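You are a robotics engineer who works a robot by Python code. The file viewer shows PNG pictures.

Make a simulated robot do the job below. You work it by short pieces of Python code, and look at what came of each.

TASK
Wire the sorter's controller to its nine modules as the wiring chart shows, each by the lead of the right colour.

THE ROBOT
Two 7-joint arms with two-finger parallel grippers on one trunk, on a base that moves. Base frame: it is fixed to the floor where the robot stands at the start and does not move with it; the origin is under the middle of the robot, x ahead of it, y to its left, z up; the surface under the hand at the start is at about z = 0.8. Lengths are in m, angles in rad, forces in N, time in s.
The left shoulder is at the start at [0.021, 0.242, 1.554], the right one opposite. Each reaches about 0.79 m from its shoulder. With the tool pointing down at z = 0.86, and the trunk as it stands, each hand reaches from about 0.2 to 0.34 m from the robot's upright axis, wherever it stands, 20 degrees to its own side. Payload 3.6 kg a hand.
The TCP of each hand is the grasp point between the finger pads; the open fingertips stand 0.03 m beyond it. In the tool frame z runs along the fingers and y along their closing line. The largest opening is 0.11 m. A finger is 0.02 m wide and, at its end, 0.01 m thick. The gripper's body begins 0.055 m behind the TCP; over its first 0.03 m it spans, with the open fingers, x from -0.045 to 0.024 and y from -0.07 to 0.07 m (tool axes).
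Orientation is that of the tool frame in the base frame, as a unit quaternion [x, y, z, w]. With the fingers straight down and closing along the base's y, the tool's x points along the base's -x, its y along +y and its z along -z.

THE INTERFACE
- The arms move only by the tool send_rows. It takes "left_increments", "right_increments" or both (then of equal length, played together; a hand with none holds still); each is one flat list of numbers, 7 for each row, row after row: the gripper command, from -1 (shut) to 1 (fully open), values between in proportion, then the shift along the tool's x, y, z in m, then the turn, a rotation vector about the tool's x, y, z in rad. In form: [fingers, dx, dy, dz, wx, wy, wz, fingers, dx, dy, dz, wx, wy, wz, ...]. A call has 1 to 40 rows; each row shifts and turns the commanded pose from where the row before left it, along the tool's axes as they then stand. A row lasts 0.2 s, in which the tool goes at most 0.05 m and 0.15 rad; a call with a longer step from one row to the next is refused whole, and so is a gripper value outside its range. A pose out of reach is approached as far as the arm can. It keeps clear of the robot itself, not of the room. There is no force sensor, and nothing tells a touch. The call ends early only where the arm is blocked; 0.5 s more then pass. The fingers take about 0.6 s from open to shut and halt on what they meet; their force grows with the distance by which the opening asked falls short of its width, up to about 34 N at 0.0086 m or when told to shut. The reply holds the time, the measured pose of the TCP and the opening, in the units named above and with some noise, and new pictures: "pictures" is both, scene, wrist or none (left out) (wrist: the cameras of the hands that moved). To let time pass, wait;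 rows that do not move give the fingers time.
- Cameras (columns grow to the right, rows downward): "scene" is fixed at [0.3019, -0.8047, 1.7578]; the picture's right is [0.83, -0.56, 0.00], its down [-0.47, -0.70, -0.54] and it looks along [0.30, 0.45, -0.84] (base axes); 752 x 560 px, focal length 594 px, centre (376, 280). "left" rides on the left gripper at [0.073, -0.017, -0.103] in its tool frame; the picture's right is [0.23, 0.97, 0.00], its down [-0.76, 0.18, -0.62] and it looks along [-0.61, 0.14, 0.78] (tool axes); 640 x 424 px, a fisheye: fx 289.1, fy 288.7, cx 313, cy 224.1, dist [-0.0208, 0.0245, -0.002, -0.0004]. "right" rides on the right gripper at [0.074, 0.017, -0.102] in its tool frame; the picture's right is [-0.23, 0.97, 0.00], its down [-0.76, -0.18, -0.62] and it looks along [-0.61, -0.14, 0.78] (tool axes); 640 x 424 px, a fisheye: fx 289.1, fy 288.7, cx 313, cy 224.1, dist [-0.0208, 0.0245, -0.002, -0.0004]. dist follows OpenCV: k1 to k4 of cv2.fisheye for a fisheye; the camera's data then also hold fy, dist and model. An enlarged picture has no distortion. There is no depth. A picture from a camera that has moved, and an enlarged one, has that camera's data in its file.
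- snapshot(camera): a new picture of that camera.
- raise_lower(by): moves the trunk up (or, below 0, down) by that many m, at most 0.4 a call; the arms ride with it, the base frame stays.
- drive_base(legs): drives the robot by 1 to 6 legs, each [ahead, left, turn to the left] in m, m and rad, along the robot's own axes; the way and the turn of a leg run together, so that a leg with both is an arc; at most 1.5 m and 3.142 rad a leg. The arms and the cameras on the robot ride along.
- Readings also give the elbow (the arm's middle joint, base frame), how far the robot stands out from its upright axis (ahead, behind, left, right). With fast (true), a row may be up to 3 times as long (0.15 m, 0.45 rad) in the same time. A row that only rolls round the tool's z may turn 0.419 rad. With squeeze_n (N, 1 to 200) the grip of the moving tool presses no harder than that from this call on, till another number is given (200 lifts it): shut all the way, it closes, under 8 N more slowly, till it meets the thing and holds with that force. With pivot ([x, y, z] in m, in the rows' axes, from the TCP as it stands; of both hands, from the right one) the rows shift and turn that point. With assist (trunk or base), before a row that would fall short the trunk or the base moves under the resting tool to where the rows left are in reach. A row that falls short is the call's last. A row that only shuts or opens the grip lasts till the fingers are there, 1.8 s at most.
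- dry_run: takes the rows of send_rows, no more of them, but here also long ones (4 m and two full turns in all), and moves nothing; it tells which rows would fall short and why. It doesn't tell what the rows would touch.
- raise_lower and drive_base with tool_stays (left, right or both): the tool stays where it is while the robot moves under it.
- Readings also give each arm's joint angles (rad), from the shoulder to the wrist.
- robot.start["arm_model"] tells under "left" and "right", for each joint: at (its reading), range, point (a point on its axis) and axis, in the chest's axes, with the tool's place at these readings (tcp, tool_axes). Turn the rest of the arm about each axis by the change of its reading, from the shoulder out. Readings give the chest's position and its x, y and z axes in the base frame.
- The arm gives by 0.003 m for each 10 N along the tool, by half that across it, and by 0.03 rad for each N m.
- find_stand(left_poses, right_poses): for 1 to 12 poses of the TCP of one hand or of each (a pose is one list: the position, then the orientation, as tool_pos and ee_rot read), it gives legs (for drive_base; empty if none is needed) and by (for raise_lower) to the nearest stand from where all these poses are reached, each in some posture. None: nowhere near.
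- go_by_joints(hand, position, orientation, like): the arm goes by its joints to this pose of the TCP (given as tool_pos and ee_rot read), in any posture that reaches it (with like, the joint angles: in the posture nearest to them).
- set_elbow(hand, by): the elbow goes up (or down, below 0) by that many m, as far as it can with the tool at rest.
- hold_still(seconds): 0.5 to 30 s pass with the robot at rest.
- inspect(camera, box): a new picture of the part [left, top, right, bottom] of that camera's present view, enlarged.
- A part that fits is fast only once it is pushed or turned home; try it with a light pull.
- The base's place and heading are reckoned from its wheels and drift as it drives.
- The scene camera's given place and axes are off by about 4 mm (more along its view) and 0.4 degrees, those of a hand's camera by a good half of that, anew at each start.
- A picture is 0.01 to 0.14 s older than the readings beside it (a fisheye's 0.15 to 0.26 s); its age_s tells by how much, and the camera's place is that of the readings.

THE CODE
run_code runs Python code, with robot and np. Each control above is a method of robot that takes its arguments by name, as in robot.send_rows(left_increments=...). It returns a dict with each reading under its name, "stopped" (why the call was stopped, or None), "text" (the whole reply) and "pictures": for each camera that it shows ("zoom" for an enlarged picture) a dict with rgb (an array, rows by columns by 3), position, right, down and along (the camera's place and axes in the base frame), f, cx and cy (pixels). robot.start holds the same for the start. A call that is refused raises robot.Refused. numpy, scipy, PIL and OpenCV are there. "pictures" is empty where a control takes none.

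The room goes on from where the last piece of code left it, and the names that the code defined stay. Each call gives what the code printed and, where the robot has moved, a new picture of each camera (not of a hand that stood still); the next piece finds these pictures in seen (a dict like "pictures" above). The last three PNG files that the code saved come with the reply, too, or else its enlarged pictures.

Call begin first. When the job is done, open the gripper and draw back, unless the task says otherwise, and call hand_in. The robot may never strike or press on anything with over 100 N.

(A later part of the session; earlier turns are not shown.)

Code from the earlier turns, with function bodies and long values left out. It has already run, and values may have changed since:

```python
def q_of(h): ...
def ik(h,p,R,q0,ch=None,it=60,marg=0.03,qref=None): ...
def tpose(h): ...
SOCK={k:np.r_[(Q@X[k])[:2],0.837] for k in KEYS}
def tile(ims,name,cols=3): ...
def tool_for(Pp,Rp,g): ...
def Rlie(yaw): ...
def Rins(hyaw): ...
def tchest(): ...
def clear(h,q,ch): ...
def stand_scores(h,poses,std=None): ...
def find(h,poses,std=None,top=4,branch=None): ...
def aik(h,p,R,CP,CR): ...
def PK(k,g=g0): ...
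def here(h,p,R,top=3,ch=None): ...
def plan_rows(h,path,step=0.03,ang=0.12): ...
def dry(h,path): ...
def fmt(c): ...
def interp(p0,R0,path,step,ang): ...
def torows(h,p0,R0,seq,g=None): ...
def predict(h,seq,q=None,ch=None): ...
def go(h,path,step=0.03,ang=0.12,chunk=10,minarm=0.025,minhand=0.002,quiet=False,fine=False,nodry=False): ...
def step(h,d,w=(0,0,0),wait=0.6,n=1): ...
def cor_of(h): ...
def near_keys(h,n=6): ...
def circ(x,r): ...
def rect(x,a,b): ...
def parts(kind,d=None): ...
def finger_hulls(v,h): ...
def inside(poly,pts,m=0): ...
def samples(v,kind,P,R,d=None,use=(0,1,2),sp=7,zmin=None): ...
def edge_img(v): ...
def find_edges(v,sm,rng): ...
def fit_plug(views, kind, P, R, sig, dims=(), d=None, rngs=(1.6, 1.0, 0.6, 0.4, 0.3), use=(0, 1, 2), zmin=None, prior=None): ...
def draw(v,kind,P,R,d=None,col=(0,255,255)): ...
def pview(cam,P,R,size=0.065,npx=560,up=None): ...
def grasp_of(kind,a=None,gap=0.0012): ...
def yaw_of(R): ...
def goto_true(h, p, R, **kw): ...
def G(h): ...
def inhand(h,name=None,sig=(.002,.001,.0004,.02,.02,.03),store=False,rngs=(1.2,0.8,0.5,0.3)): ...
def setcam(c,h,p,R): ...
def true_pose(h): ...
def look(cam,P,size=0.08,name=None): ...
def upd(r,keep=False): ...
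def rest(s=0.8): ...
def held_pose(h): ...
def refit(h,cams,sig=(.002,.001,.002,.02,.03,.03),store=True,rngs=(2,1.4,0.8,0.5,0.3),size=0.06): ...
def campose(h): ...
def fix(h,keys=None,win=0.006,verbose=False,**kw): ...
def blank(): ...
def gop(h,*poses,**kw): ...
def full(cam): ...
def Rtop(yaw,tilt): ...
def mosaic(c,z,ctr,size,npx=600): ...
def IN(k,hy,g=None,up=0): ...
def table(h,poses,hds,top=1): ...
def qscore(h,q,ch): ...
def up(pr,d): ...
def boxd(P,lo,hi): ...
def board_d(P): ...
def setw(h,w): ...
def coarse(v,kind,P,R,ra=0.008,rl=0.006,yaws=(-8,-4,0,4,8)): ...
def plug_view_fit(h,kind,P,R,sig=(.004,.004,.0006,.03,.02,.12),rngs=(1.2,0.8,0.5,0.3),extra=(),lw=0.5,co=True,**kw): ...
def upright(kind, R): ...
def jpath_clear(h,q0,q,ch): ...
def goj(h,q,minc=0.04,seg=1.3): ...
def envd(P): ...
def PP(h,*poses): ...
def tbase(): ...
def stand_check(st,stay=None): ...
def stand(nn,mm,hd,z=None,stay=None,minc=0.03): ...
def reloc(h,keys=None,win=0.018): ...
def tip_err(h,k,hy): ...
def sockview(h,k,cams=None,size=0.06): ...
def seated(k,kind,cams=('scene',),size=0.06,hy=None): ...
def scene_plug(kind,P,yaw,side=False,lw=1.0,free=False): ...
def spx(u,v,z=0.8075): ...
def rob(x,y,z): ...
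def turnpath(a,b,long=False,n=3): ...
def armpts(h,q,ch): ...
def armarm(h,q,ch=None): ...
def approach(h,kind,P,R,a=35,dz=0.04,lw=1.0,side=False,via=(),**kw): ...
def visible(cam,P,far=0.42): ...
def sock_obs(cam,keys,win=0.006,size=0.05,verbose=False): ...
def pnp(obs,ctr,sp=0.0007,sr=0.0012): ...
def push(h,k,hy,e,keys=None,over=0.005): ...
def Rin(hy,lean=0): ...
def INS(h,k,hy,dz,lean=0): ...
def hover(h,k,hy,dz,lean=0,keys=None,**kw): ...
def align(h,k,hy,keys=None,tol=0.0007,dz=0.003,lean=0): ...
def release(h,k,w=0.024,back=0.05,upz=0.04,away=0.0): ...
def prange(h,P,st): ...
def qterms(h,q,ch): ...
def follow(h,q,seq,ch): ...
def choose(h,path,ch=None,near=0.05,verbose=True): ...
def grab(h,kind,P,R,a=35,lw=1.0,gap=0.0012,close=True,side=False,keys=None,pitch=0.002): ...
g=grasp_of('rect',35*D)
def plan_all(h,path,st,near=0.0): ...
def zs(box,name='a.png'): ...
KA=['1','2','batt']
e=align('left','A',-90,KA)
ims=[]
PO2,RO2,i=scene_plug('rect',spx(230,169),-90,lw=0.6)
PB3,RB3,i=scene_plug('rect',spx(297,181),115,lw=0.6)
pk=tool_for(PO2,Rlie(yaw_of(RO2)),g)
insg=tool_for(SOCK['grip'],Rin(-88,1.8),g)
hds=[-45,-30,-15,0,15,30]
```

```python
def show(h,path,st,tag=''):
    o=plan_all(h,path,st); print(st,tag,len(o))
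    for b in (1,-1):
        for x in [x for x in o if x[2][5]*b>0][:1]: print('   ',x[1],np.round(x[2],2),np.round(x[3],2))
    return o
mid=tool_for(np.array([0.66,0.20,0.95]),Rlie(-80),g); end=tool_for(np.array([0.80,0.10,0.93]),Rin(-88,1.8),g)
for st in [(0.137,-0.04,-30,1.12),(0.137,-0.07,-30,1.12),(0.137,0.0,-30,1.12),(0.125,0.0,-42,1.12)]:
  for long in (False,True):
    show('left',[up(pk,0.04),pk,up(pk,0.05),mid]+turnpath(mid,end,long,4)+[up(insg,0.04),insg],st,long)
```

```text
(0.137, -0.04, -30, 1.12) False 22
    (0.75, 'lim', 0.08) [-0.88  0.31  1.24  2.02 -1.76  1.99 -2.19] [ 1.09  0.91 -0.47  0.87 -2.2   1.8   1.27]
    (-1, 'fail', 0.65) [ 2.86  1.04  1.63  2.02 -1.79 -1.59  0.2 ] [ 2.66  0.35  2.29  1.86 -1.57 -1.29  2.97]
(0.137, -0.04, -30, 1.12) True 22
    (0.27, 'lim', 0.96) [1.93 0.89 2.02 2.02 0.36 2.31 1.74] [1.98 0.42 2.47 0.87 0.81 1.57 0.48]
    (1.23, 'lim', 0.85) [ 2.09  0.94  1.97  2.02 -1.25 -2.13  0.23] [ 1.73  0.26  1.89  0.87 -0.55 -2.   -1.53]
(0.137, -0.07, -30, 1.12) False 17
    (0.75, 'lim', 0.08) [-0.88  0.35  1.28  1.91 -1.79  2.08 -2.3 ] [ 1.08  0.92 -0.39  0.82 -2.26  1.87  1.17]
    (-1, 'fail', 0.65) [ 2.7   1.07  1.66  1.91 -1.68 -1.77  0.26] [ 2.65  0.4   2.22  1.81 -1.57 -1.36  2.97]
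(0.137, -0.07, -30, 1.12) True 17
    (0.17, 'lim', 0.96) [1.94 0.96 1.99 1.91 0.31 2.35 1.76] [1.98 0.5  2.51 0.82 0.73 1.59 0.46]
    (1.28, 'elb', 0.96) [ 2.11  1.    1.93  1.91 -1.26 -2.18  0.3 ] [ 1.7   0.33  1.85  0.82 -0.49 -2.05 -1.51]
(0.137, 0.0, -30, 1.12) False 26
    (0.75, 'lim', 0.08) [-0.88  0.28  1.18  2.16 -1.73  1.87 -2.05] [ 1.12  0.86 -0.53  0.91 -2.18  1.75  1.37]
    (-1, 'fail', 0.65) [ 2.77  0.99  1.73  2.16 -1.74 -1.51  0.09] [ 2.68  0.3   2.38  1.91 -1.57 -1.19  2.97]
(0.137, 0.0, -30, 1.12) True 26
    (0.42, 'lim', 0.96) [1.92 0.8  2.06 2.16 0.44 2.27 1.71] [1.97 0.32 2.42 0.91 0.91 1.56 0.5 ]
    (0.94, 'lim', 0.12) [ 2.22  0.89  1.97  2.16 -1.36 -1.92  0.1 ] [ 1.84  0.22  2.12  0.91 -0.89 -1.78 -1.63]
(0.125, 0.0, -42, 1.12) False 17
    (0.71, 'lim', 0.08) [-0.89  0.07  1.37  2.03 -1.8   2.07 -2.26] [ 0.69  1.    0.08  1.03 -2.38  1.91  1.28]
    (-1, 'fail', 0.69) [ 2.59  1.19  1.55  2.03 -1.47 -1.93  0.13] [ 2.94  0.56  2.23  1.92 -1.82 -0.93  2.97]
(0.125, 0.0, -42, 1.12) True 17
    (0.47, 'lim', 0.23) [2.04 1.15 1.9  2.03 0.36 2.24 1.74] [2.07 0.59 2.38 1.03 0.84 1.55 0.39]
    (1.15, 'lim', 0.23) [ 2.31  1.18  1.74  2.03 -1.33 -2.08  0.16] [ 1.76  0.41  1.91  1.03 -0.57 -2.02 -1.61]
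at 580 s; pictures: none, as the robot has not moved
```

```python
mid=tool_for(np.array([0.64,0.20,0.95]),Rlie(-85),g); end=tool_for(np.array([0.66,0.16,0.95]),Rins(-88),g)
for st in [(0.0,0.12,-30,1.2),(-0.08,0.12,-30,1.2),(0.05,0.12,-15,1.2),(0.0,0.12,-15,1.15),(0.10,0.12,0,1.2),(0.03,0.12,0,1.15)]:
    show('left',[up(pk,0.08),pk,up(pk,0.05),mid]+turnpath(mid,end,False,4),st)
for st in [(0.137,0.04,-30,1.10),(0.137,0.10,-30,1.10)]:
    show('left',[end,tool_for(np.array([0.80,0.10,0.93]),Rin(-88,1.8),g),up(insg,0.04),insg],st)
print(q_of('left'))
```

```text
(0.0, 0.12, -30, 1.2)  35
    (1.32, 'lim', 0.0) [-0.57  0.75  0.62  2.05 -1.74  1.28 -1.46] [ 0.77  0.87 -0.24  1.48 -2.34  1.89  1.71]
    (-1, 'fail', 0.75) [ 2.11  0.53  2.46  2.05 -1.05 -1.69  0.4 ] [ 2.39  0.34  2.54  1.67 -1.55 -0.96  2.97]
(-0.08, 0.12, -30, 1.2)  39
    (1.53, 'elb', 0.96) [-0.37  1.01  0.41  1.77 -1.53  1.16 -1.5 ] [ 1.15  0.79 -0.55  0.94 -2.27  1.82  1.47]
    (-1, 'fail', 0.71) [ 2.    0.43  2.43  1.77 -0.91 -1.84  0.75] [ 2.15  0.26  2.54  1.36 -1.27 -1.26  2.97]
(0.05, 0.12, -15, 1.2)  28
    (1.16, 'lim', 0.0) [-0.28  1.11  0.05  2.11 -1.6   0.92 -1.27] [ 0.99  0.58 -0.51  1.46 -2.45  1.91  1.74]
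    (-1, 'fail', 0.75) [ 1.88 -0.07  2.43  2.11 -0.55 -2.14  0.69] [ 2.21 -0.29  2.54  1.79 -0.92 -1.4   2.97]
(0.0, 0.12, -15, 1.15)  27
    (1.28, 'lim', 0.0) [-0.05  1.23  0.01  2.06 -1.5   0.97 -1.22] [ 1.25  0.58 -0.63  1.25 -2.37  1.94  1.68]
    (-1, 'fail', 0.71) [ 2.11 -0.04  2.41  2.06 -0.75 -2.02  0.78] [ 2.42 -0.01  2.54  1.54 -1.46 -1.1   2.97]
(0.1, 0.12, 0, 1.2)  28
    (1.18, 'lim', 0.0) [ 0.42  1.1  -0.69  2.1  -1.68  0.9  -1.16] [ 1.14  0.34 -0.78  1.38 -2.39  1.83  1.79]
    (-1, 'fail', 0.54) [ 0.12  0.26  0.13  2.1   1.95 -2.1   2.84] [ 1.94  0.65 -2.26  1.68  2.83 -0.34  2.97]
(0.03, 0.12, 0, 1.15)  25
    (1.51, 'lim', 0.0) [ 0.69  1.01 -0.69  1.98 -1.69  1.11 -1.15] [ 1.42  0.24 -0.87  1.01 -2.28  1.84  1.65]
    (-1, 'fail', 0.5) [ 0.41  0.52 -0.1   1.98  1.99 -1.82  2.87] [ 1.92  0.6  -2.06  1.4   2.83 -0.68  2.97]
(0.137, 0.04, -30, 1.1)  28
    (0.99, 'lim', 0.0) [ 0.2   1.03  0.6   2.16 -2.23  2.26  1.83] [ 1.14  0.78 -0.41  0.99 -2.36  1.83  1.44]
    (0.99, 'lim', 0.0) [ 0.06  1.12  0.65  2.16  2.47 -2.07  0.18] [ 1.12  0.75 -0.33  0.99  1.9  -1.88 -0.53]
(0.137, 0.1, -30, 1.1)  21
    (0.88, 'lim', 0.0) [ 0.48  0.98  0.28  2.2  -2.31  2.23  2.  ] [ 1.18  0.64 -0.4   0.96 -2.48  1.82  1.51]
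    (0.88, 'lim', 0.0) [ 0.48  0.98  0.28  2.2   2.42 -2.23  0.45] [ 1.14  0.43  0.05  0.96  1.53 -2.1  -0.46]
[ 1.105  0.944 -0.808  1.126 -1.934  1.587  1.616]
at 580 s; pictures: none, as the robot has not moved
```

```python
p,R=tpose('left')
go('left',(np.array([0.74,0.03,1.0]),R))
setw('left',0.034)
stand(-0.05,0.10,-30,1.2)
cur=tpose('left'); tgt=tool_for(np.array([0.62,0.22,0.94]),Rlie(-80),g)
pth=turnpath(cur,tgt,False,4); print(predict('left',interp(*cur,pth,.04,.15))); print(dry('left',pth))
```

```text
left err mm [0.2 3.6 1.4] deg [ 0.13 -0.19  0.15] q [ 0.92  1.23 -0.68  1.62 -1.82  1.52  1.88] {'hand': 0.078, 'arm': 0.078, 'wall': 0.166, 'body': 0.269, 'lim': 0.893, 'elbow': 1.62}
{'left': (True, {'hand': 0.096, 'arm': 0.096, 'wall': 0.192, 'body': 0.269, 'lim': 0.895, 'elbow': 1.618, 'tip': 0.099}), 'right': (True, {'hand': 0.274, 'arm': 0.306, 'wall': 0.684, 'body': 0.275, 'lim': 0.541, 'elbow': 1.972, 'tip': 0.219})}
stand [ -0.045   0.099 -29.567   1.198] {'left': ([0.92, 1.23, -0.69, 1.62, -1.82, 1.52, 1.88], {'hand': 0.204, 'arm': 0.204, 'wall': 0.32, 'body': 0.269, 'lim': 0.893, 'elbow': 1.62}), 'right': ([1.08, 1.38, -0.93, 1.97, -1.32, 1.01, -1.06], {'hand': 0.337, 'arm': 0.349, 'wall': 0.806, 'body': 0.275, 'lim': 0.541, 'elbow': 1.972})}
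(True, array([ 0.4544,  1.352 , -0.4906,  1.4465, -1.1092,  1.074 , -1.6086]), {'hand': 0.155, 'arm': 0.207, 'wall': 0.321, 'body': 0.27, 'lim': 0.781, 'elbow': 1.446})
every row is in reach
at 585 s; pictures: scene, right, left
```

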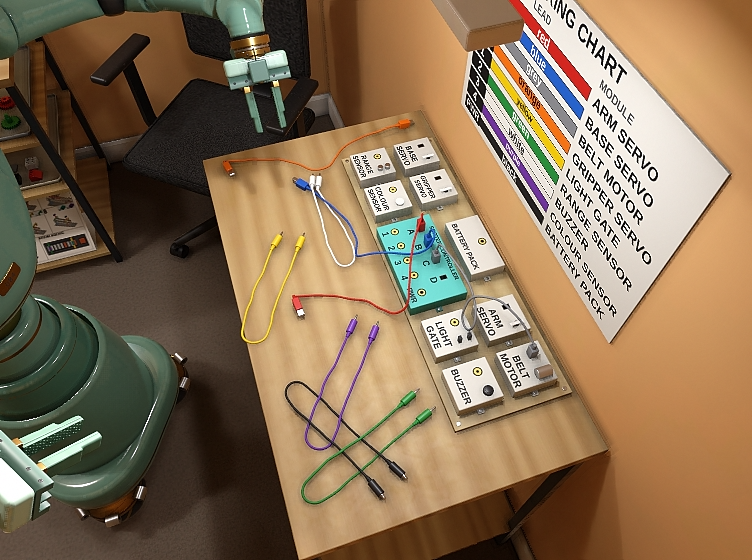

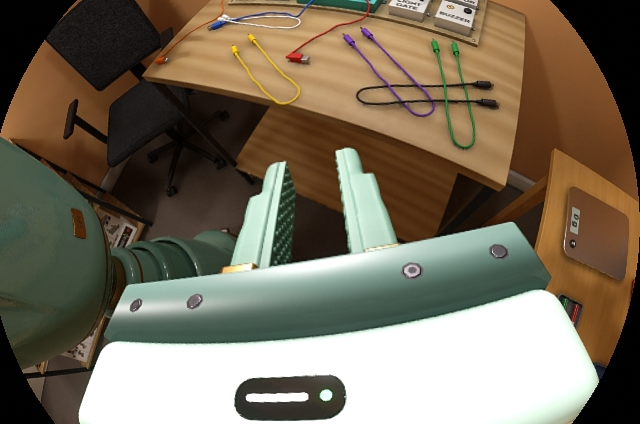

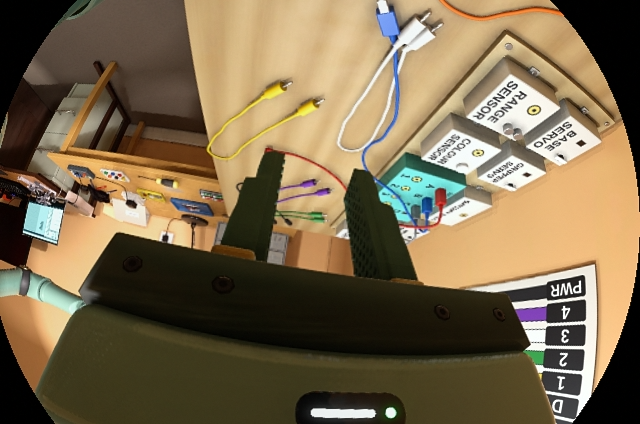

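```python
reloc('left',['rng','col','base','grip','1'])
cur=tpose('left'); tgt=tool_for(np.array([0.58,0.24,0.92]),Rlie(-80),g)
go('left',turnpath(cur,tgt,False,4))
Pq,Rq,ims=approach('left','rect',PO2,RO2,lw=0.6,via=[up(pk,0.08)])
tile(ims,'a.png',cols=1)
```

```text
rng 0.97 [ 1.5 -2.8]; col 0.97 [ 1.6 -2.4]; grip 0.99 [ 1.  -2.1]; 1 0.98 [ 2.  -2.1]; 
reloc [-2.5  3.6  0.5 -0.  -1.2 -1.6] res 0.02
stand [ -0.048   0.104 -29.661   1.198]
left err mm [-1.2  0.5  0.1] deg [-0.23 -0.06  0.22] q [ 0.41  1.54 -0.72  1.58 -0.69  0.86 -1.82] {'hand': 0.136, 'arm': 0.21, 'wall': 0.362, 'body': 0.277, 'lim': 0.933, 'elbow': 1.58}
left err mm [ 0.6 -0.3  1.5] deg [ 0.2  -0.13 -0.07] q [ 0.38  1.66 -1.12  1.79 -0.02  0.6  -2.44] {'hand': 0.074, 'arm': 0.164, 'wall': 0.457, 'body': 0.278, 'lim': 0.566, 'elbow': 1.792}
fix: no socket seen
plug [0.4873 0.262  0.8073] yaw -78.5 pitch -1.6 roll -0.2 res 0.052
at 594 s; pictures: scene, left, a.png
```

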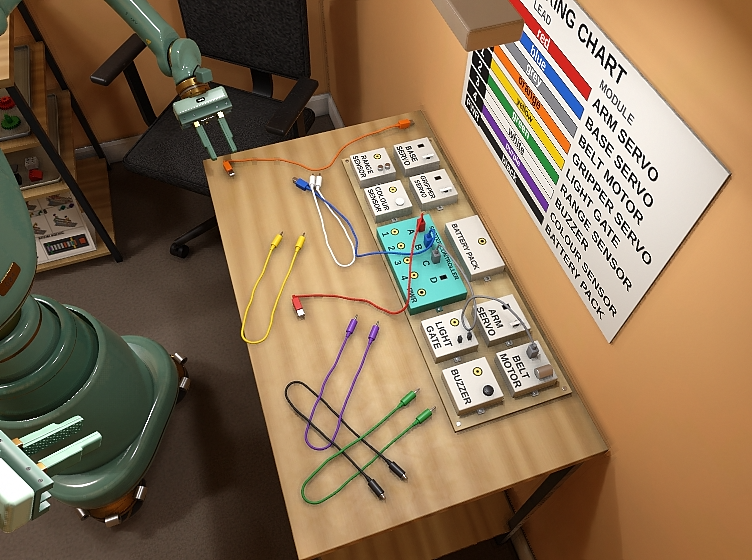

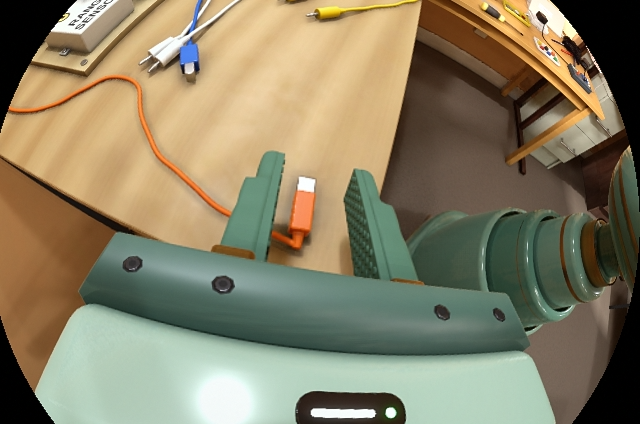

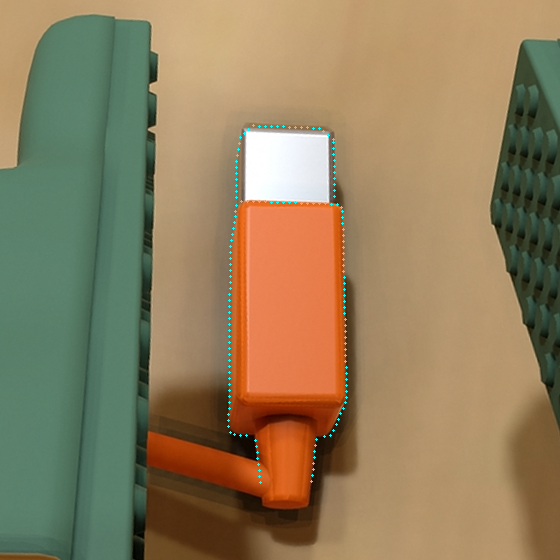

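```python
ims=grab('left','rect',Pq,Rq,lw=0.6)
tile(ims,'a.png',cols=2)
cur=tpose('left'); gl=G('left')
mid=tool_for(np.array([0.62,0.24,0.95]),Rlie(-85),gl); end=tool_for(np.array([0.66,0.18,0.95]),Rins(-88),gl)
pth=[up(cur,0.05),mid]+turnpath(mid,end,False,4)
print(predict('left',interp(*cur,pth,.04,.15))); print(dry('left',pth))
```

```text
fix: no socket seen
plug [0.4876 0.2624 0.8077] yaw -78.2 pitch -0.0 roll -0.0 res 0.049
left err mm [ 0.4  0.4 -0.8] deg [-0.28 -0.06 -0.15] q [ 0.35  1.54 -1.14  1.67 -0.    0.63 -2.52] {'hand': 0.044, 'arm': 0.132, 'wall': 0.457, 'body': 0.277, 'lim': 0.483, 'elbow': 1.672}
fix: no socket seen
off target mm [-0.2  1.1  1.1]
fix: no socket seen
plug [0.487  0.2617 0.8077] yaw -78.2 pitch -0.0 roll -0.0 res 0.029
width 0.0117 in tool [0.0042 0.0001 0.0377] nominal [0.0032 0.     0.0378] axis [0.5748 0.0008 0.8183] nominal [0.5736 0.     0.8192]
(True, array([ 1.2103,  1.0862, -0.9747,  1.1988, -1.7641,  1.5379,  1.6497]), {'hand': 0.06, 'arm': 0.151, 'wall': 0.252, 'body': 0.262, 'lim': 0.539, 'elbow': 1.199})
every row is in reach
at 599 s; pictures: scene, left, a.png
```

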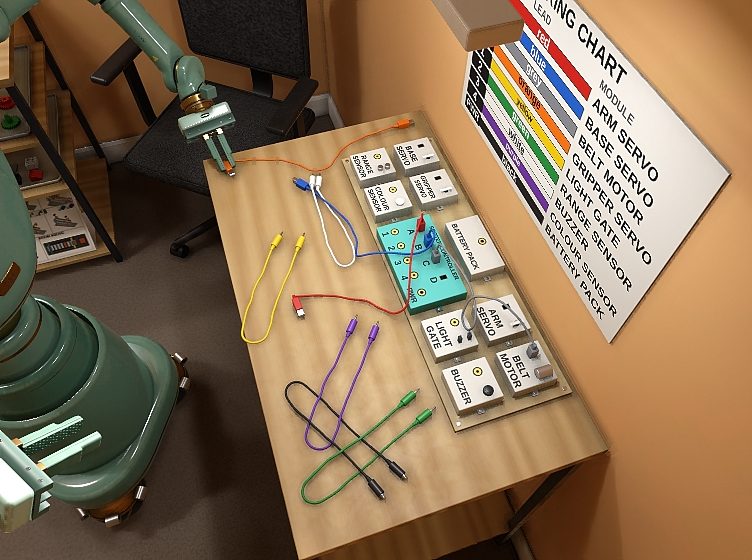

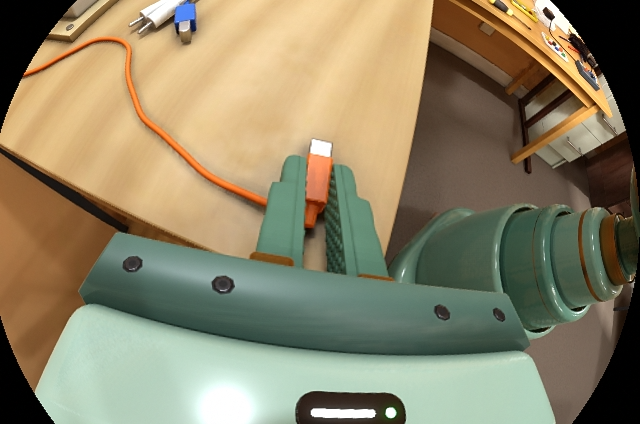

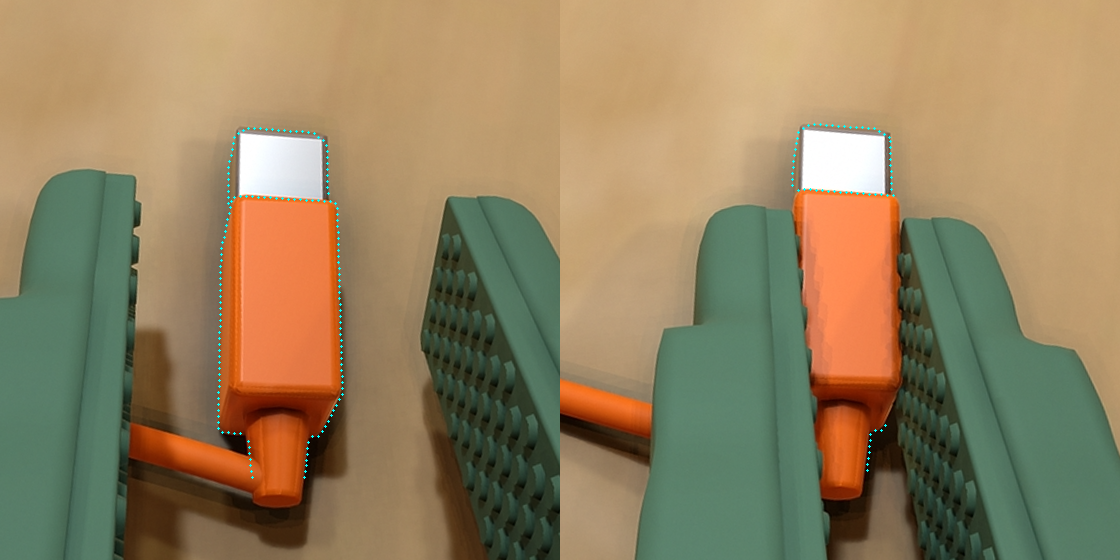

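```python
mid=tool_for(np.array([0.58,0.17,0.95]),Rlie(-85),gl); end=tool_for(np.array([0.62,0.12,0.95]),Rins(-88),gl)
cur=tpose('left')
go('left',[(cur[0]+[0.005,0,0.04],cur[1]),mid]); rest(0.4); zs([200,70,440,250],'a.png')
go('left',turnpath(mid,end,False,4)); rest(); zs([220,70,460,250],'b.png')
```

```text
left err mm [-1.2  2.2  0.1] deg [-0.23 -0.32  0.32] q [ 0.64  1.41 -0.74  1.64 -1.06  0.93 -1.5 ] {'hand': 0.165, 'arm': 0.221, 'wall': 0.348, 'body': 0.275, 'lim': 0.871, 'elbow': 1.642}
Traceback (most recent call last):
  File "code145", line 3, in <module>
    go('left',[(cur[0]+[0.005,0,0.04],cur[1]),mid]); rest(0.4); zs([200,70,440,250],'a.png')
                                                     ~~~~^^^^^
  File "code38", line 26, in rest
    def rest(s=0.8): return upd(robot.hold_still(seconds=s),keep=True)
                                ~~~~~~~~~~~~~~~~^^^^^^^^^^^
Refused: 0.4 is not a number from 0.5 to 30
at 601 s; pictures: scene, left
```

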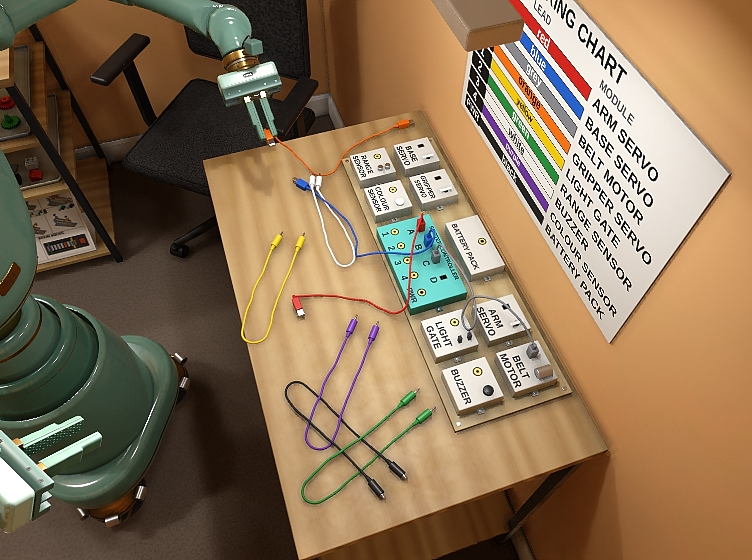

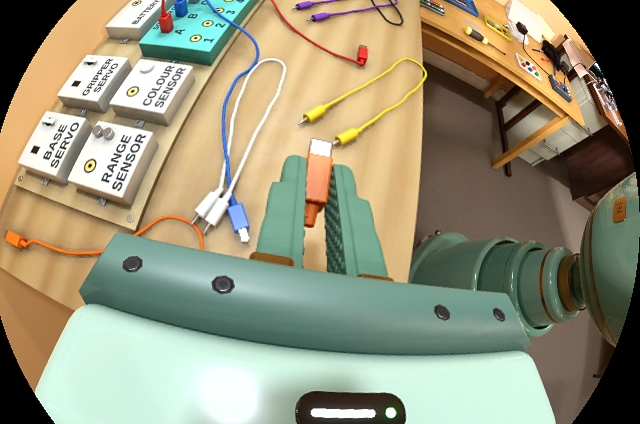

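```python
mid2=tool_for(np.array([0.60,0.15,0.98]),Rlie(-85),gl); end=tool_for(np.array([0.64,0.12,0.98]),Rins(-88),gl)
go('left',[mid2]+turnpath(mid2,end,False,4)); rest(); zs([220,60,460,240],'b.png')
```

```text
left err mm [ 0.6 -2.2 -0.3] deg [ 0.13  0.47 -0.24] q [ 1.26  1.03 -0.98  1.34 -1.84  1.54  1.86] {'hand': 0.155, 'arm': 0.155, 'wall': 0.271, 'body': 0.259, 'lim': 1.017, 'elbow': 1.335}
at 610 s; pictures: scene, left, b.png
```

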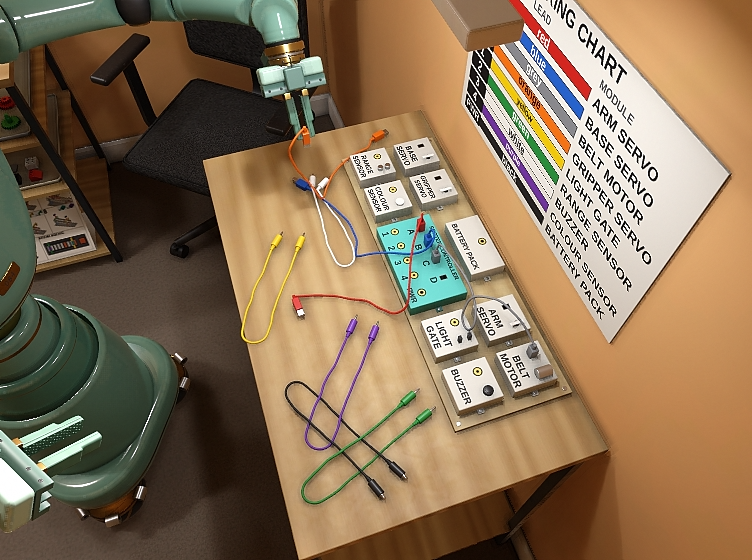

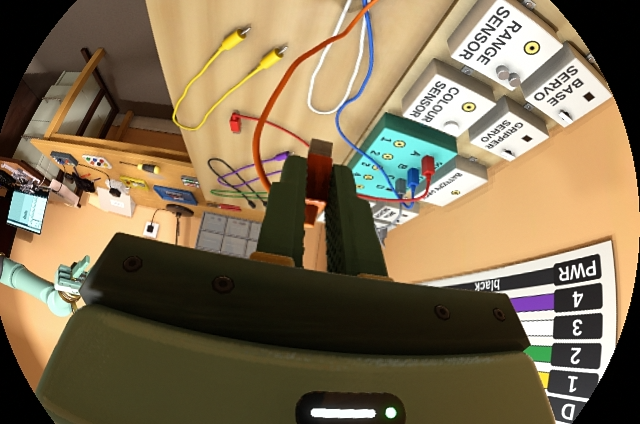

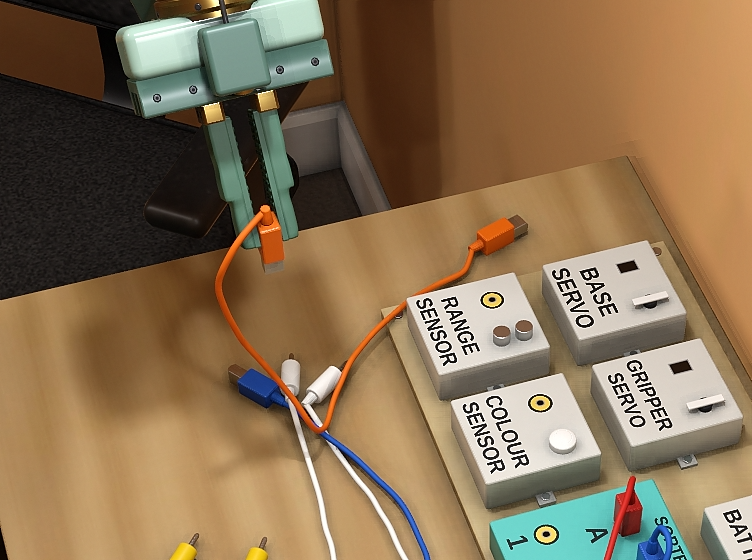

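```python
gop('left',(np.array([0.62,0.14,1.01]),Rins(-88)))
stand(0.135,0.04,-30,None)
stand(*tbase()[:3],1.10,stay='left')
reloc('left',['col','grip','1','batt','rng','base'])
zs([300,80,500,260],'b.png')
```

```text
left err mm [-3.6  0.5 -0.7] deg [-0.19 -0.21  0.21] q [ 1.26  1.14 -0.94  1.49 -1.82  1.56  1.92] {'hand': 0.167, 'arm': 0.167, 'wall': 0.296, 'body': 0.266, 'lim': 1.024, 'elbow': 1.489}
{'left': (True, {'hand': 0.018, 'arm': 0.018, 'wall': 0.115, 'body': 0.266, 'lim': 1.024, 'elbow': 1.489, 'tip': 0.121}), 'right': (True, {'hand': 0.276, 'arm': 0.326, 'wall': 0.632, 'body': 0.275, 'lim': 0.543, 'elbow': 1.97, 'tip': 0.21})}
Traceback (most recent call last):
  File "code147", line 2, in <module>
    stand(0.135,0.04,-30,None)
    ~~~~~^^^^^^^^^^^^^^^^^^^^^
  File "code68", line 20, in stand
    if not ok or min(m[k] for k in keys)<minc: raise RuntimeError('stand check '+h)
                                               ^^^^^^^^^^^^^^^^^^^^^^^^^^^^^^^^^^^^
RuntimeError: stand check left
at 611 s; pictures: scene, left
```

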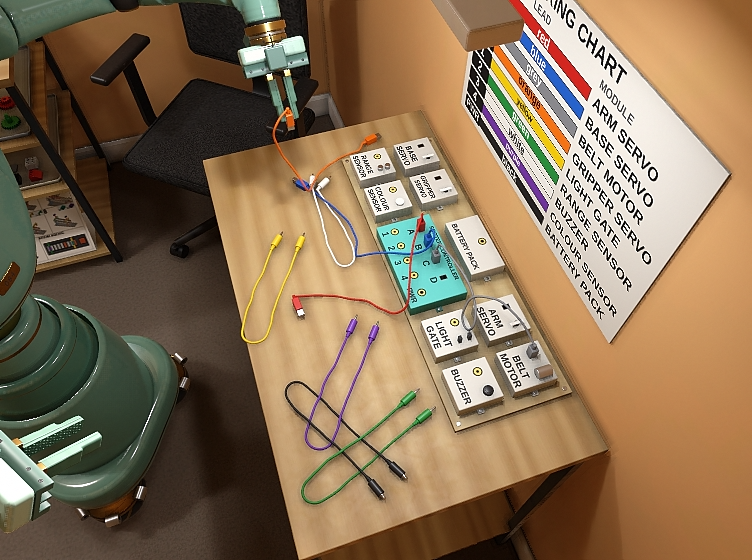

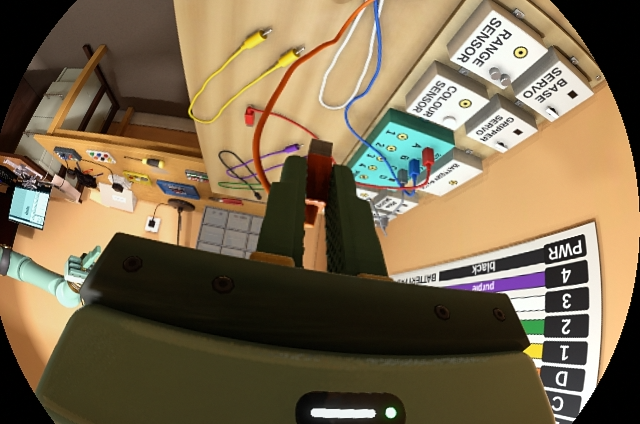

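```python
gop('left',(np.array([0.60,0.14,0.96]),Rins(-88)))
stand(0.135,0.04,-30,None)
stand(*tbase()[:3],1.10,stay='left')
reloc('left',['col','grip','1','batt','rng','base'])
zs([300,80,500,260],'b.png')
```

```text
left err mm [ 0.8  0.4 -1. ] deg [-0.25 -0.3   0.24] q [ 1.11  1.18 -0.93  1.56 -1.77  1.4   1.97] {'hand': 0.201, 'arm': 0.201, 'wall': 0.313, 'body': 0.267, 'lim': 0.949, 'elbow': 1.564}
{'left': (True, {'hand': 0.072, 'arm': 0.072, 'wall': 0.132, 'body': 0.267, 'lim': 0.949, 'elbow': 1.564, 'tip': 0.074}), 'right': (True, {'hand': 0.276, 'arm': 0.326, 'wall': 0.632, 'body': 0.275, 'lim': 0.543, 'elbow': 1.97, 'tip': 0.21})}
stand [  0.134   0.043 -29.89    1.2  ] {'left': ([1.11, 1.17, -0.93, 1.56, -1.78, 1.41, 1.96], {'hand': 0.07, 'arm': 0.07, 'wall': 0.132, 'body': 0.267, 'lim': 0.954, 'elbow': 1.559}), 'right': ([1.08, 1.37, -0.94, 1.97, -1.32, 1.01, -1.06], {'hand': 0.277, 'arm': 0.327, 'wall': 0.632, 'body': 0.275, 'lim': 0.543, 'elbow': 1.97})}
{'left': (True, {'hand': 0.07, 'arm': 0.07, 'wall': 0.132, 'body': 0.268, 'lim': 0.846, 'elbow': 1.58, 'tip': 0.077}), 'right': (True, {'hand': 0.151, 'arm': 0.223, 'wall': 0.613, 'body': 0.275, 'lim': 0.543, 'elbow': 1.97, 'tip': 0.077})}
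stand [  0.134   0.043 -29.89    1.1  ] {'left': ([1.35, 1.28, -0.84, 1.71, -1.79, 1.65, 2.02], {'hand': 0.071, 'arm': 0.071, 'wall': 0.132, 'body': 0.273, 'lim': 0.803, 'elbow': 1.71}), 'right': ([0.82, 1.47, -0.6, 2.1, -1.29, 0.97, -1.03], {'hand': 0.183, 'arm': 0.238, 'wall': 0.632, 'body': 0.277, 'lim': 0.415, 'elbow': 2.098})}
col 0.95 [-2.7  1.4]; grip 0.99 [-2.7  1.4]; 1 0.98 [-2.9  1.3]; batt 0.95 [-2.8  1.1]; 
reloc [ 2.6 -1.7 -0.2  0.5 -0.6  1.2] res 0.03
stand [  0.137   0.041 -29.82    1.1  ]
at 621 s; pictures: scene, right, left, b.png
```

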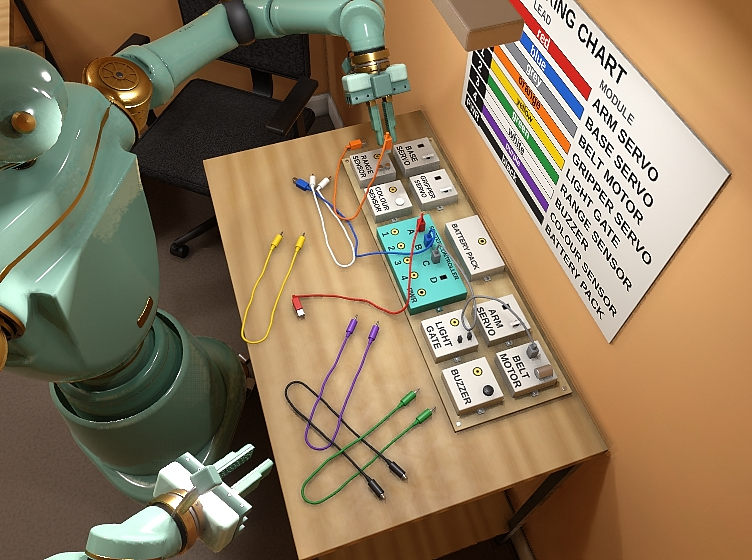

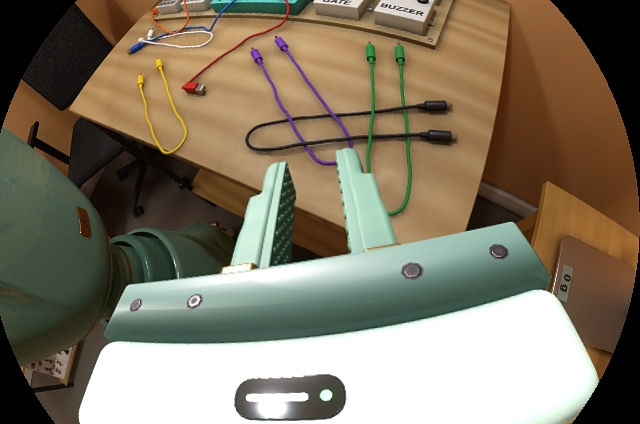

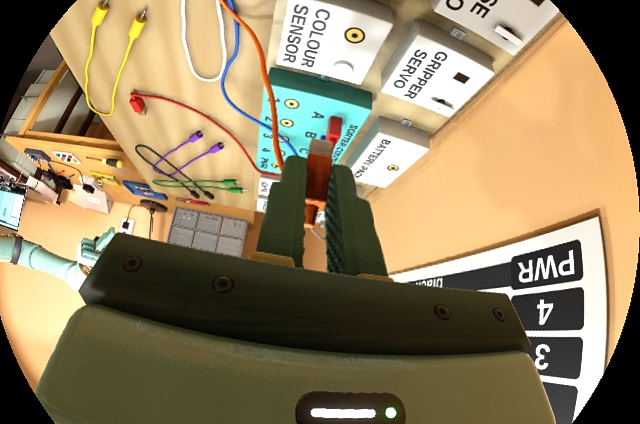

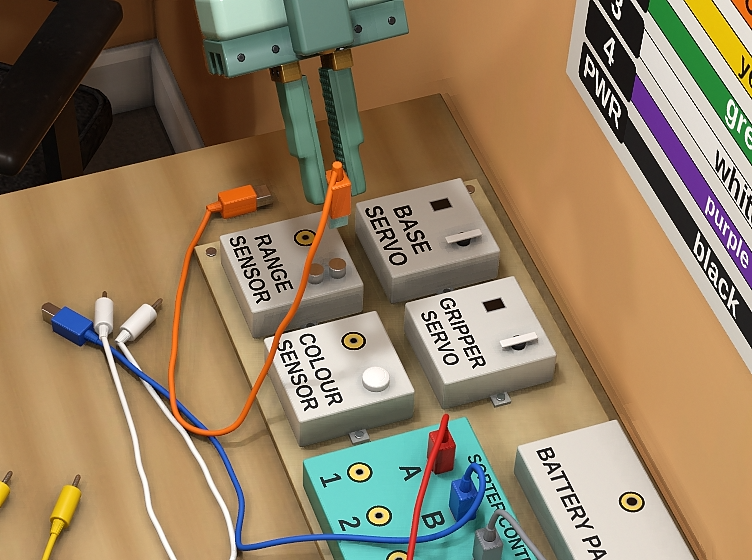

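```python
gop('left',(np.array([0.85,0.085,0.895]),Rin(-88,1.8)))
rest(); fix('left',verbose=True)
o=refit('left',['left','scene'],sig=(0.002,0.001,0.002,0.02,0.01,0.03),store=True)
o+=refit('left',['left'],sig=(0.0001,0.001,0.0001,0.005,0.002,0.01),store=True)
tile(o,'a.png',cols=3)
```

```text
left err mm [ 2.  -3.  -0.6] deg [ 0.21  0.18 -0.02] q [ 1.31  1.14 -0.9   1.39 -1.83  1.58  1.79] {'hand': 0.053, 'arm': 0.127, 'wall': 0.067, 'body': 0.267, 'lim': 1.031, 'elbow': 1.391}
col 0.95 [-0.9  0.3]; grip 0.97 [-0.4  0.7]; 1 0.97 [-0.9 -0.3]; 2 0.97 [-0.9 -0.5]; 3 0.59 [-0.7 -0.5]; batt 0.25 [3.1 0.7]; 
fix left ['col', 'grip', '1', '2'] [ 0.6 -1.2 -0.7 -0.2 -1.5 -1.5] res 0.04
refit: shift mm [-0.12  0.27  0.17] turn deg [ 0.2  0.2 -0.5] res 0.028 in tool [ 0.0042 -0.0002  0.0375]
refit: shift mm [-0.01 -0.06 -0.01] turn deg [-0. -0.  0.] res 0.023 in tool [ 0.0042 -0.0001  0.0375]
at 623 s; pictures: scene, left, a.png
```

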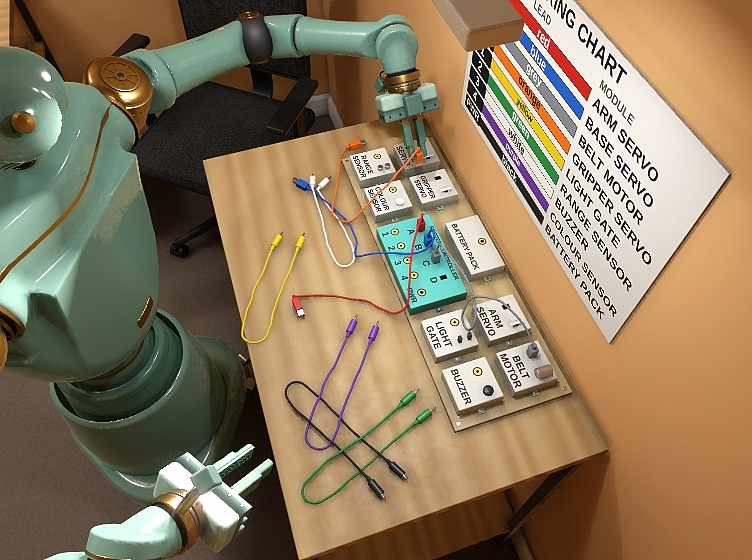

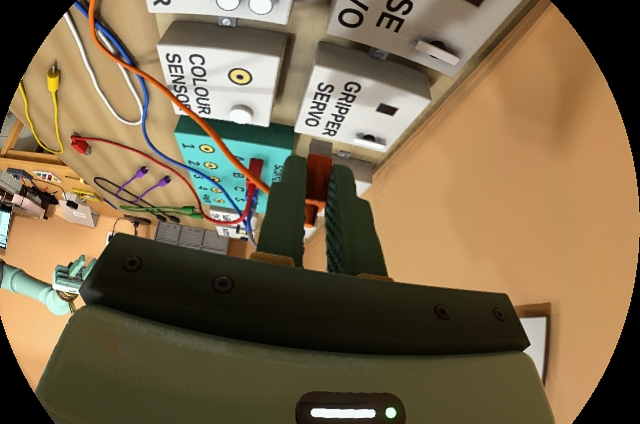

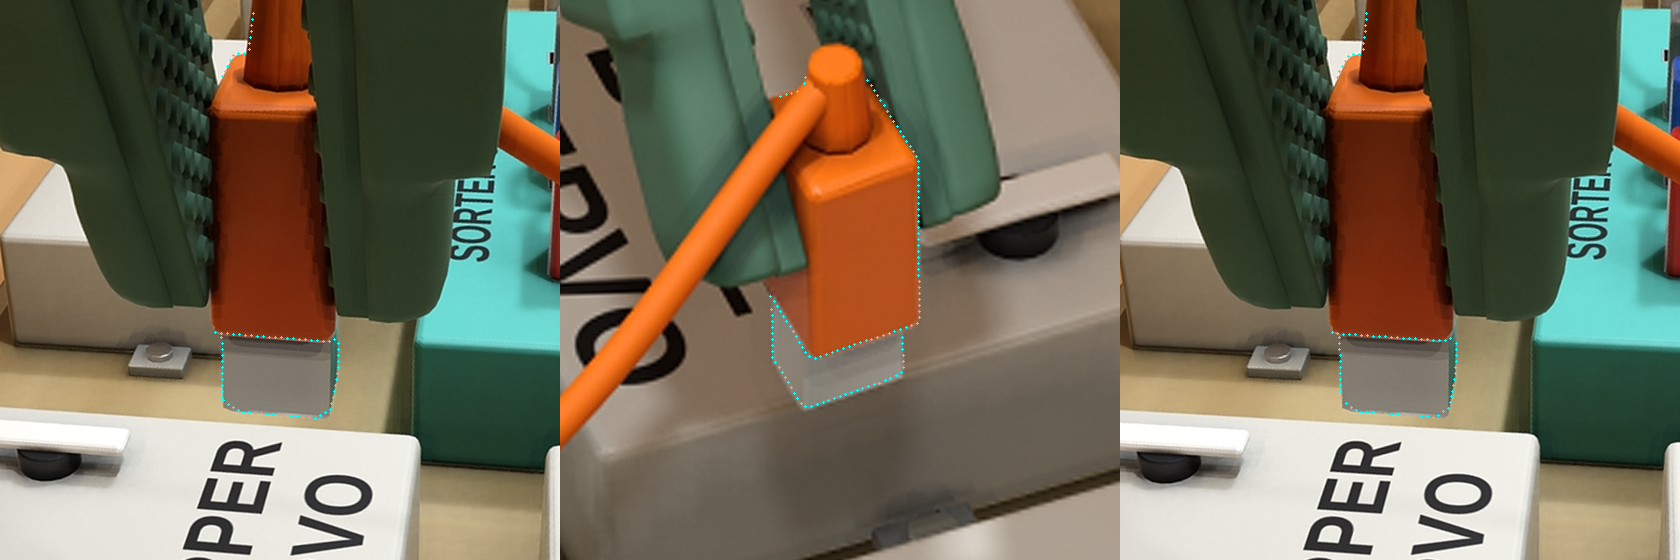

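```python
tp=INS('left','grip',-88,0.012,1.8)
goto_true('left',tp[0]+[-0.02,0,0],tp[1]); rest(); fix('left',['col','grip','1','2'],verbose=True)
print(fmt(clear('left',ik('left',*tp,q_of('left'),tchest())[0],tchest())))
goto_true('left',tp[0]+[-0.004,0,0],tp[1],step=0.008,minhand=0.001); rest(); fix('left',['col','grip','1','2'],verbose=True); tip_err('left','grip',-88)
ims=sockview('left','grip',['left','scene'])
tile(ims,'a.png',cols=3)
```

```text
left err mm [0.5 0.1 0.5] deg [ 0.05 -0.12 -0.13] q [ 1.31  1.05 -0.92  1.23 -1.84  1.55  1.71] {'hand': 0.029, 'arm': 0.153, 'wall': 0.042, 'body': 0.261, 'lim': 1.019, 'elbow': 1.227}
col 0.93 [-0.4  0.9]; grip 0.97 [-0.5  1.5]; 1 0.98 [-0.2  0.7]; 2 0.98 [-0.1  0.7]; 
fix left ['col', 'grip', '1', '2'] [ 0.3 -1.1  0.1  0.1 -1.9 -2.1] res 0.05
{'hand': 0.007, 'arm': 0.152, 'wall': 0.02, 'body': 0.256, 'lim': 0.995, 'elbow': 1.065}
left err mm [-1.1  0.9 -0.4] deg [-0.43 -0.1   0.26] q [ 1.35  1.   -0.94  1.11 -1.85  1.58  1.64] {'hand': 0.012, 'arm': 0.152, 'wall': 0.026, 'body': 0.258, 'lim': 1.012, 'elbow': 1.11}
col 0.94 [-0.1  1.2]; grip 0.92 [-0.7  1.5]; 1 0.98 [0.2 2. ]; 2 0.98 [0.3 2.3]; 
fix left ['col', 'grip', '1', '2'] [ 0.5 -0.5  0.7 -0.5 -0.9 -0.6] res 0.04
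tip off socket mm [-4.31 -0.03 12.2 ] tilt/turn deg [-0.4 -1.9  0.1]
at 627 s; pictures: scene, left, a.png
```

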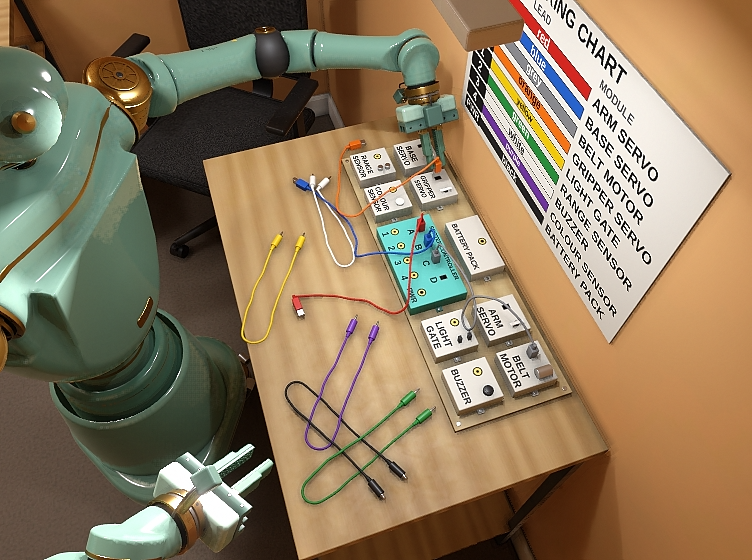

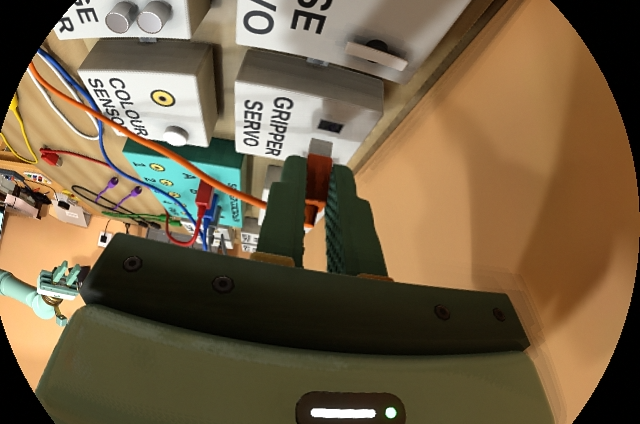

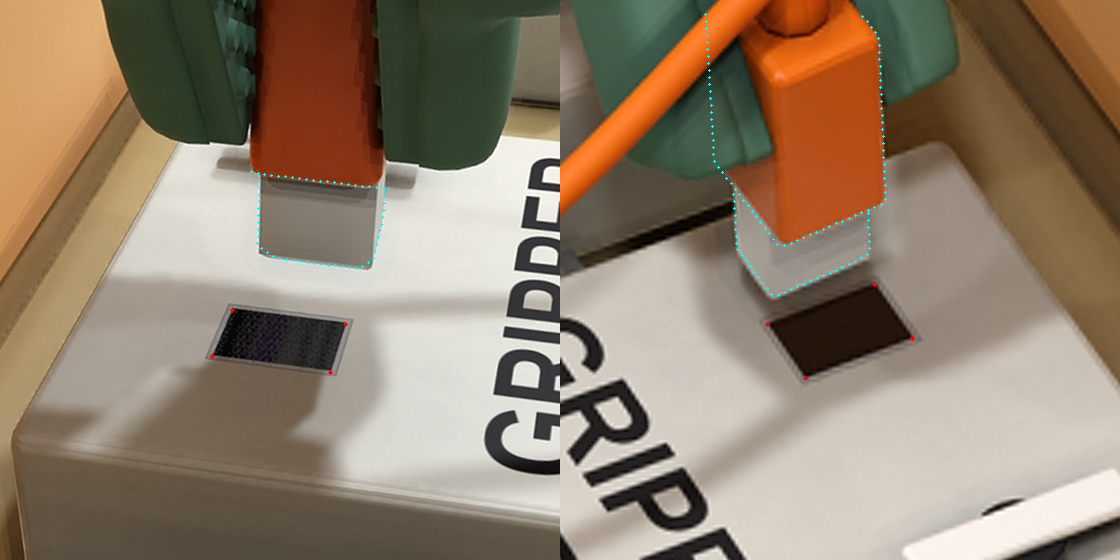

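```python
KG=['col','grip','1','2']
e=align('left','grip',-88,KG,lean=1.8)
push('left','grip',-88,e,['col','1','2'])
rest(0.5); fix('left',['col','1','2']); tip_err('left','grip',-88)
ims=sockview('left','grip',['left','scene'])
tile(ims,'a.png',cols=3)
```

```text
fix left ['col', '1', '2'] [ 0.5 -0.5 -0.8  0.8 -0.5  0.2] res 0.02
tip off socket mm [0.44 0.18 2.52] tilt/turn deg [ 0.3 -1.5  0. ]
fix left ['col', '1', '2'] [ 0.4 -0.9 -0.9  0.6 -0.5 -0.8] res 0.02
  asked -4.5 tip off socket mm [ 0.12  0.12 -3.4 ] tilt/turn deg [ 0.1 -1.5  0.1]
fix left ['col', '1', '2'] [ 0.9 -1.9 -1.1  1.  -0.7 -0.8] res 0.03
  asked -12.8 tip off socket mm [ 0.26 -0.04 -8.13] tilt/turn deg [-0.1 -1.6  0. ]
fix left ['col', '1', '2'] [ 0.5 -0.7 -0.7  0.4 -0.4 -0.8] res 0.03
  asked -17.8 tip off socket mm [  0.35   0.07 -12.57] tilt/turn deg [-0.2 -1.7  0. ]
fix left ['col', '1', '2'] [-0.5 -0.4 -0.4  0.8 -0.3 -0.6] res 0.03
  asked -10.8 tip off socket mm [  0.37   0.13 -12.77] tilt/turn deg [ 0.4 -1.2 -0. ]
  after light pull: moved -0.20 mm
fix left ['col', '1', '2'] [ 0.5 -0.7 -0.3 -0.  -0.1 -1.2] res 0.03
tip off socket mm [  0.52   0.33 -12.32] tilt/turn deg [ 0.2 -1.6 -0. ]
at 635 s; pictures: scene, left, a.png
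```

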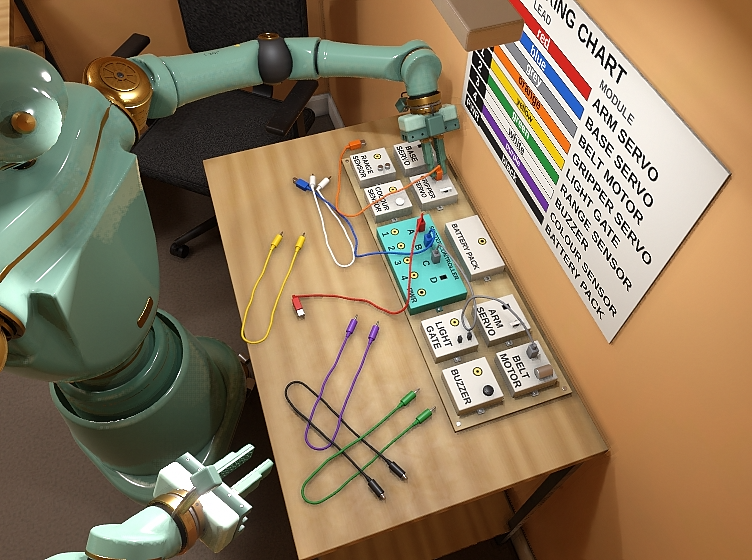

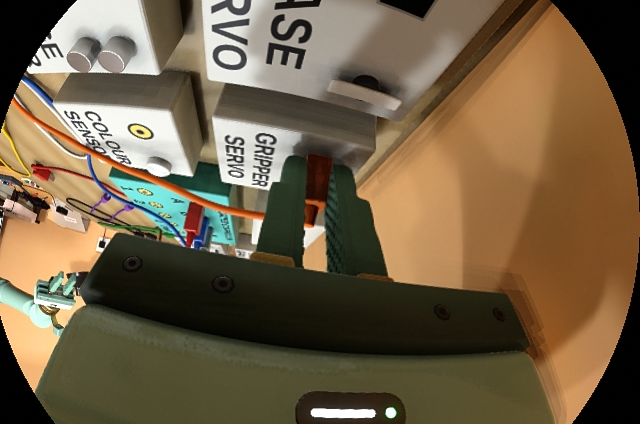

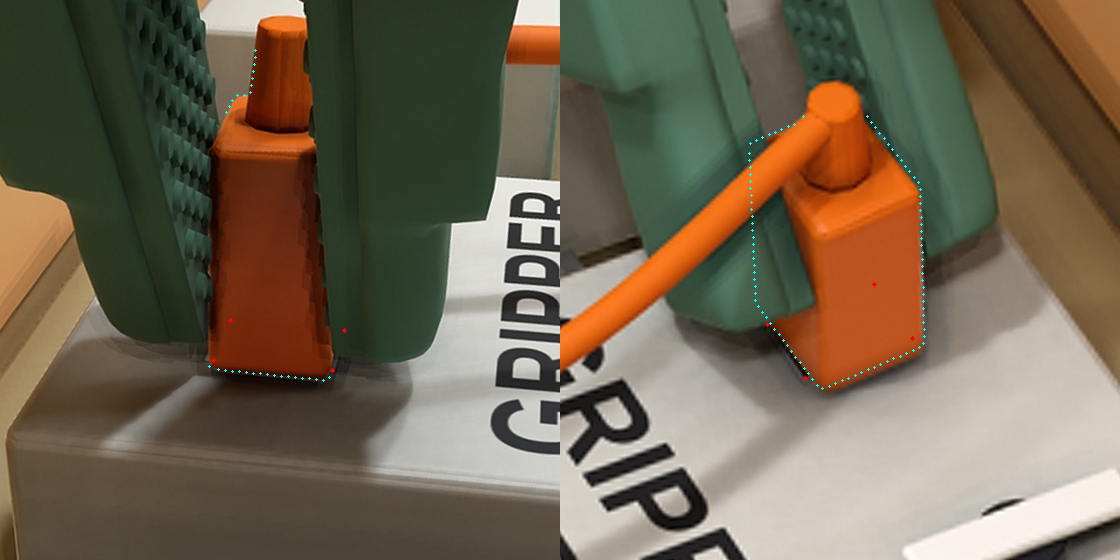

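```python
step('left',[0,0,-0.0045],n=3); fix('left',['col','1','2']); tip_err('left','grip',-88)
step('left',[0,0,0.004],n=2); fix('left',['col','1','2']); tip_err('left','grip',-88)
release('left','grip',away=0.0025)
fix('left',verbose=True)
ims=seated('grip','rect',('left','scene'))+seated('A','rect',('left','scene'))
tile(ims,'a.png',cols=2)
```

```text
fix left ['col', '1', '2'] [ 0.5 -0.2 -1.1  0.5 -0.4 -0.4] res 0.02
tip off socket mm [  0.13  -0.33 -12.81] tilt/turn deg [-0.5 -1.8  0.1]
fix left ['col', '1', '2'] [ 1.1 -1.  -0.1 -0.2 -0.1 -0.9] res 0.02
tip off socket mm [  0.21  -0.03 -12.94] tilt/turn deg [ 0.1 -1.3  0.1]
width 0.0235 [0.8707 0.1208 0.9497]
col 0.96 [ 0.2 -0.5]; 1 0.98 [ 0.2 -0.8]; 2 0.98 [ 0.2 -1. ]; 3 0.57 [ 0.4 -1. ]; batt 0.93 [ 0.7 -0.8]; 4 0.88 [ 0.2 -1.2]; 
fix left ['col', '1', '2', 'batt', '4'] [-0.4 -0.1 -0.4  0.2 -0.5 -0.7] res 0.03
at 642 s; pictures: scene, left, a.png
```

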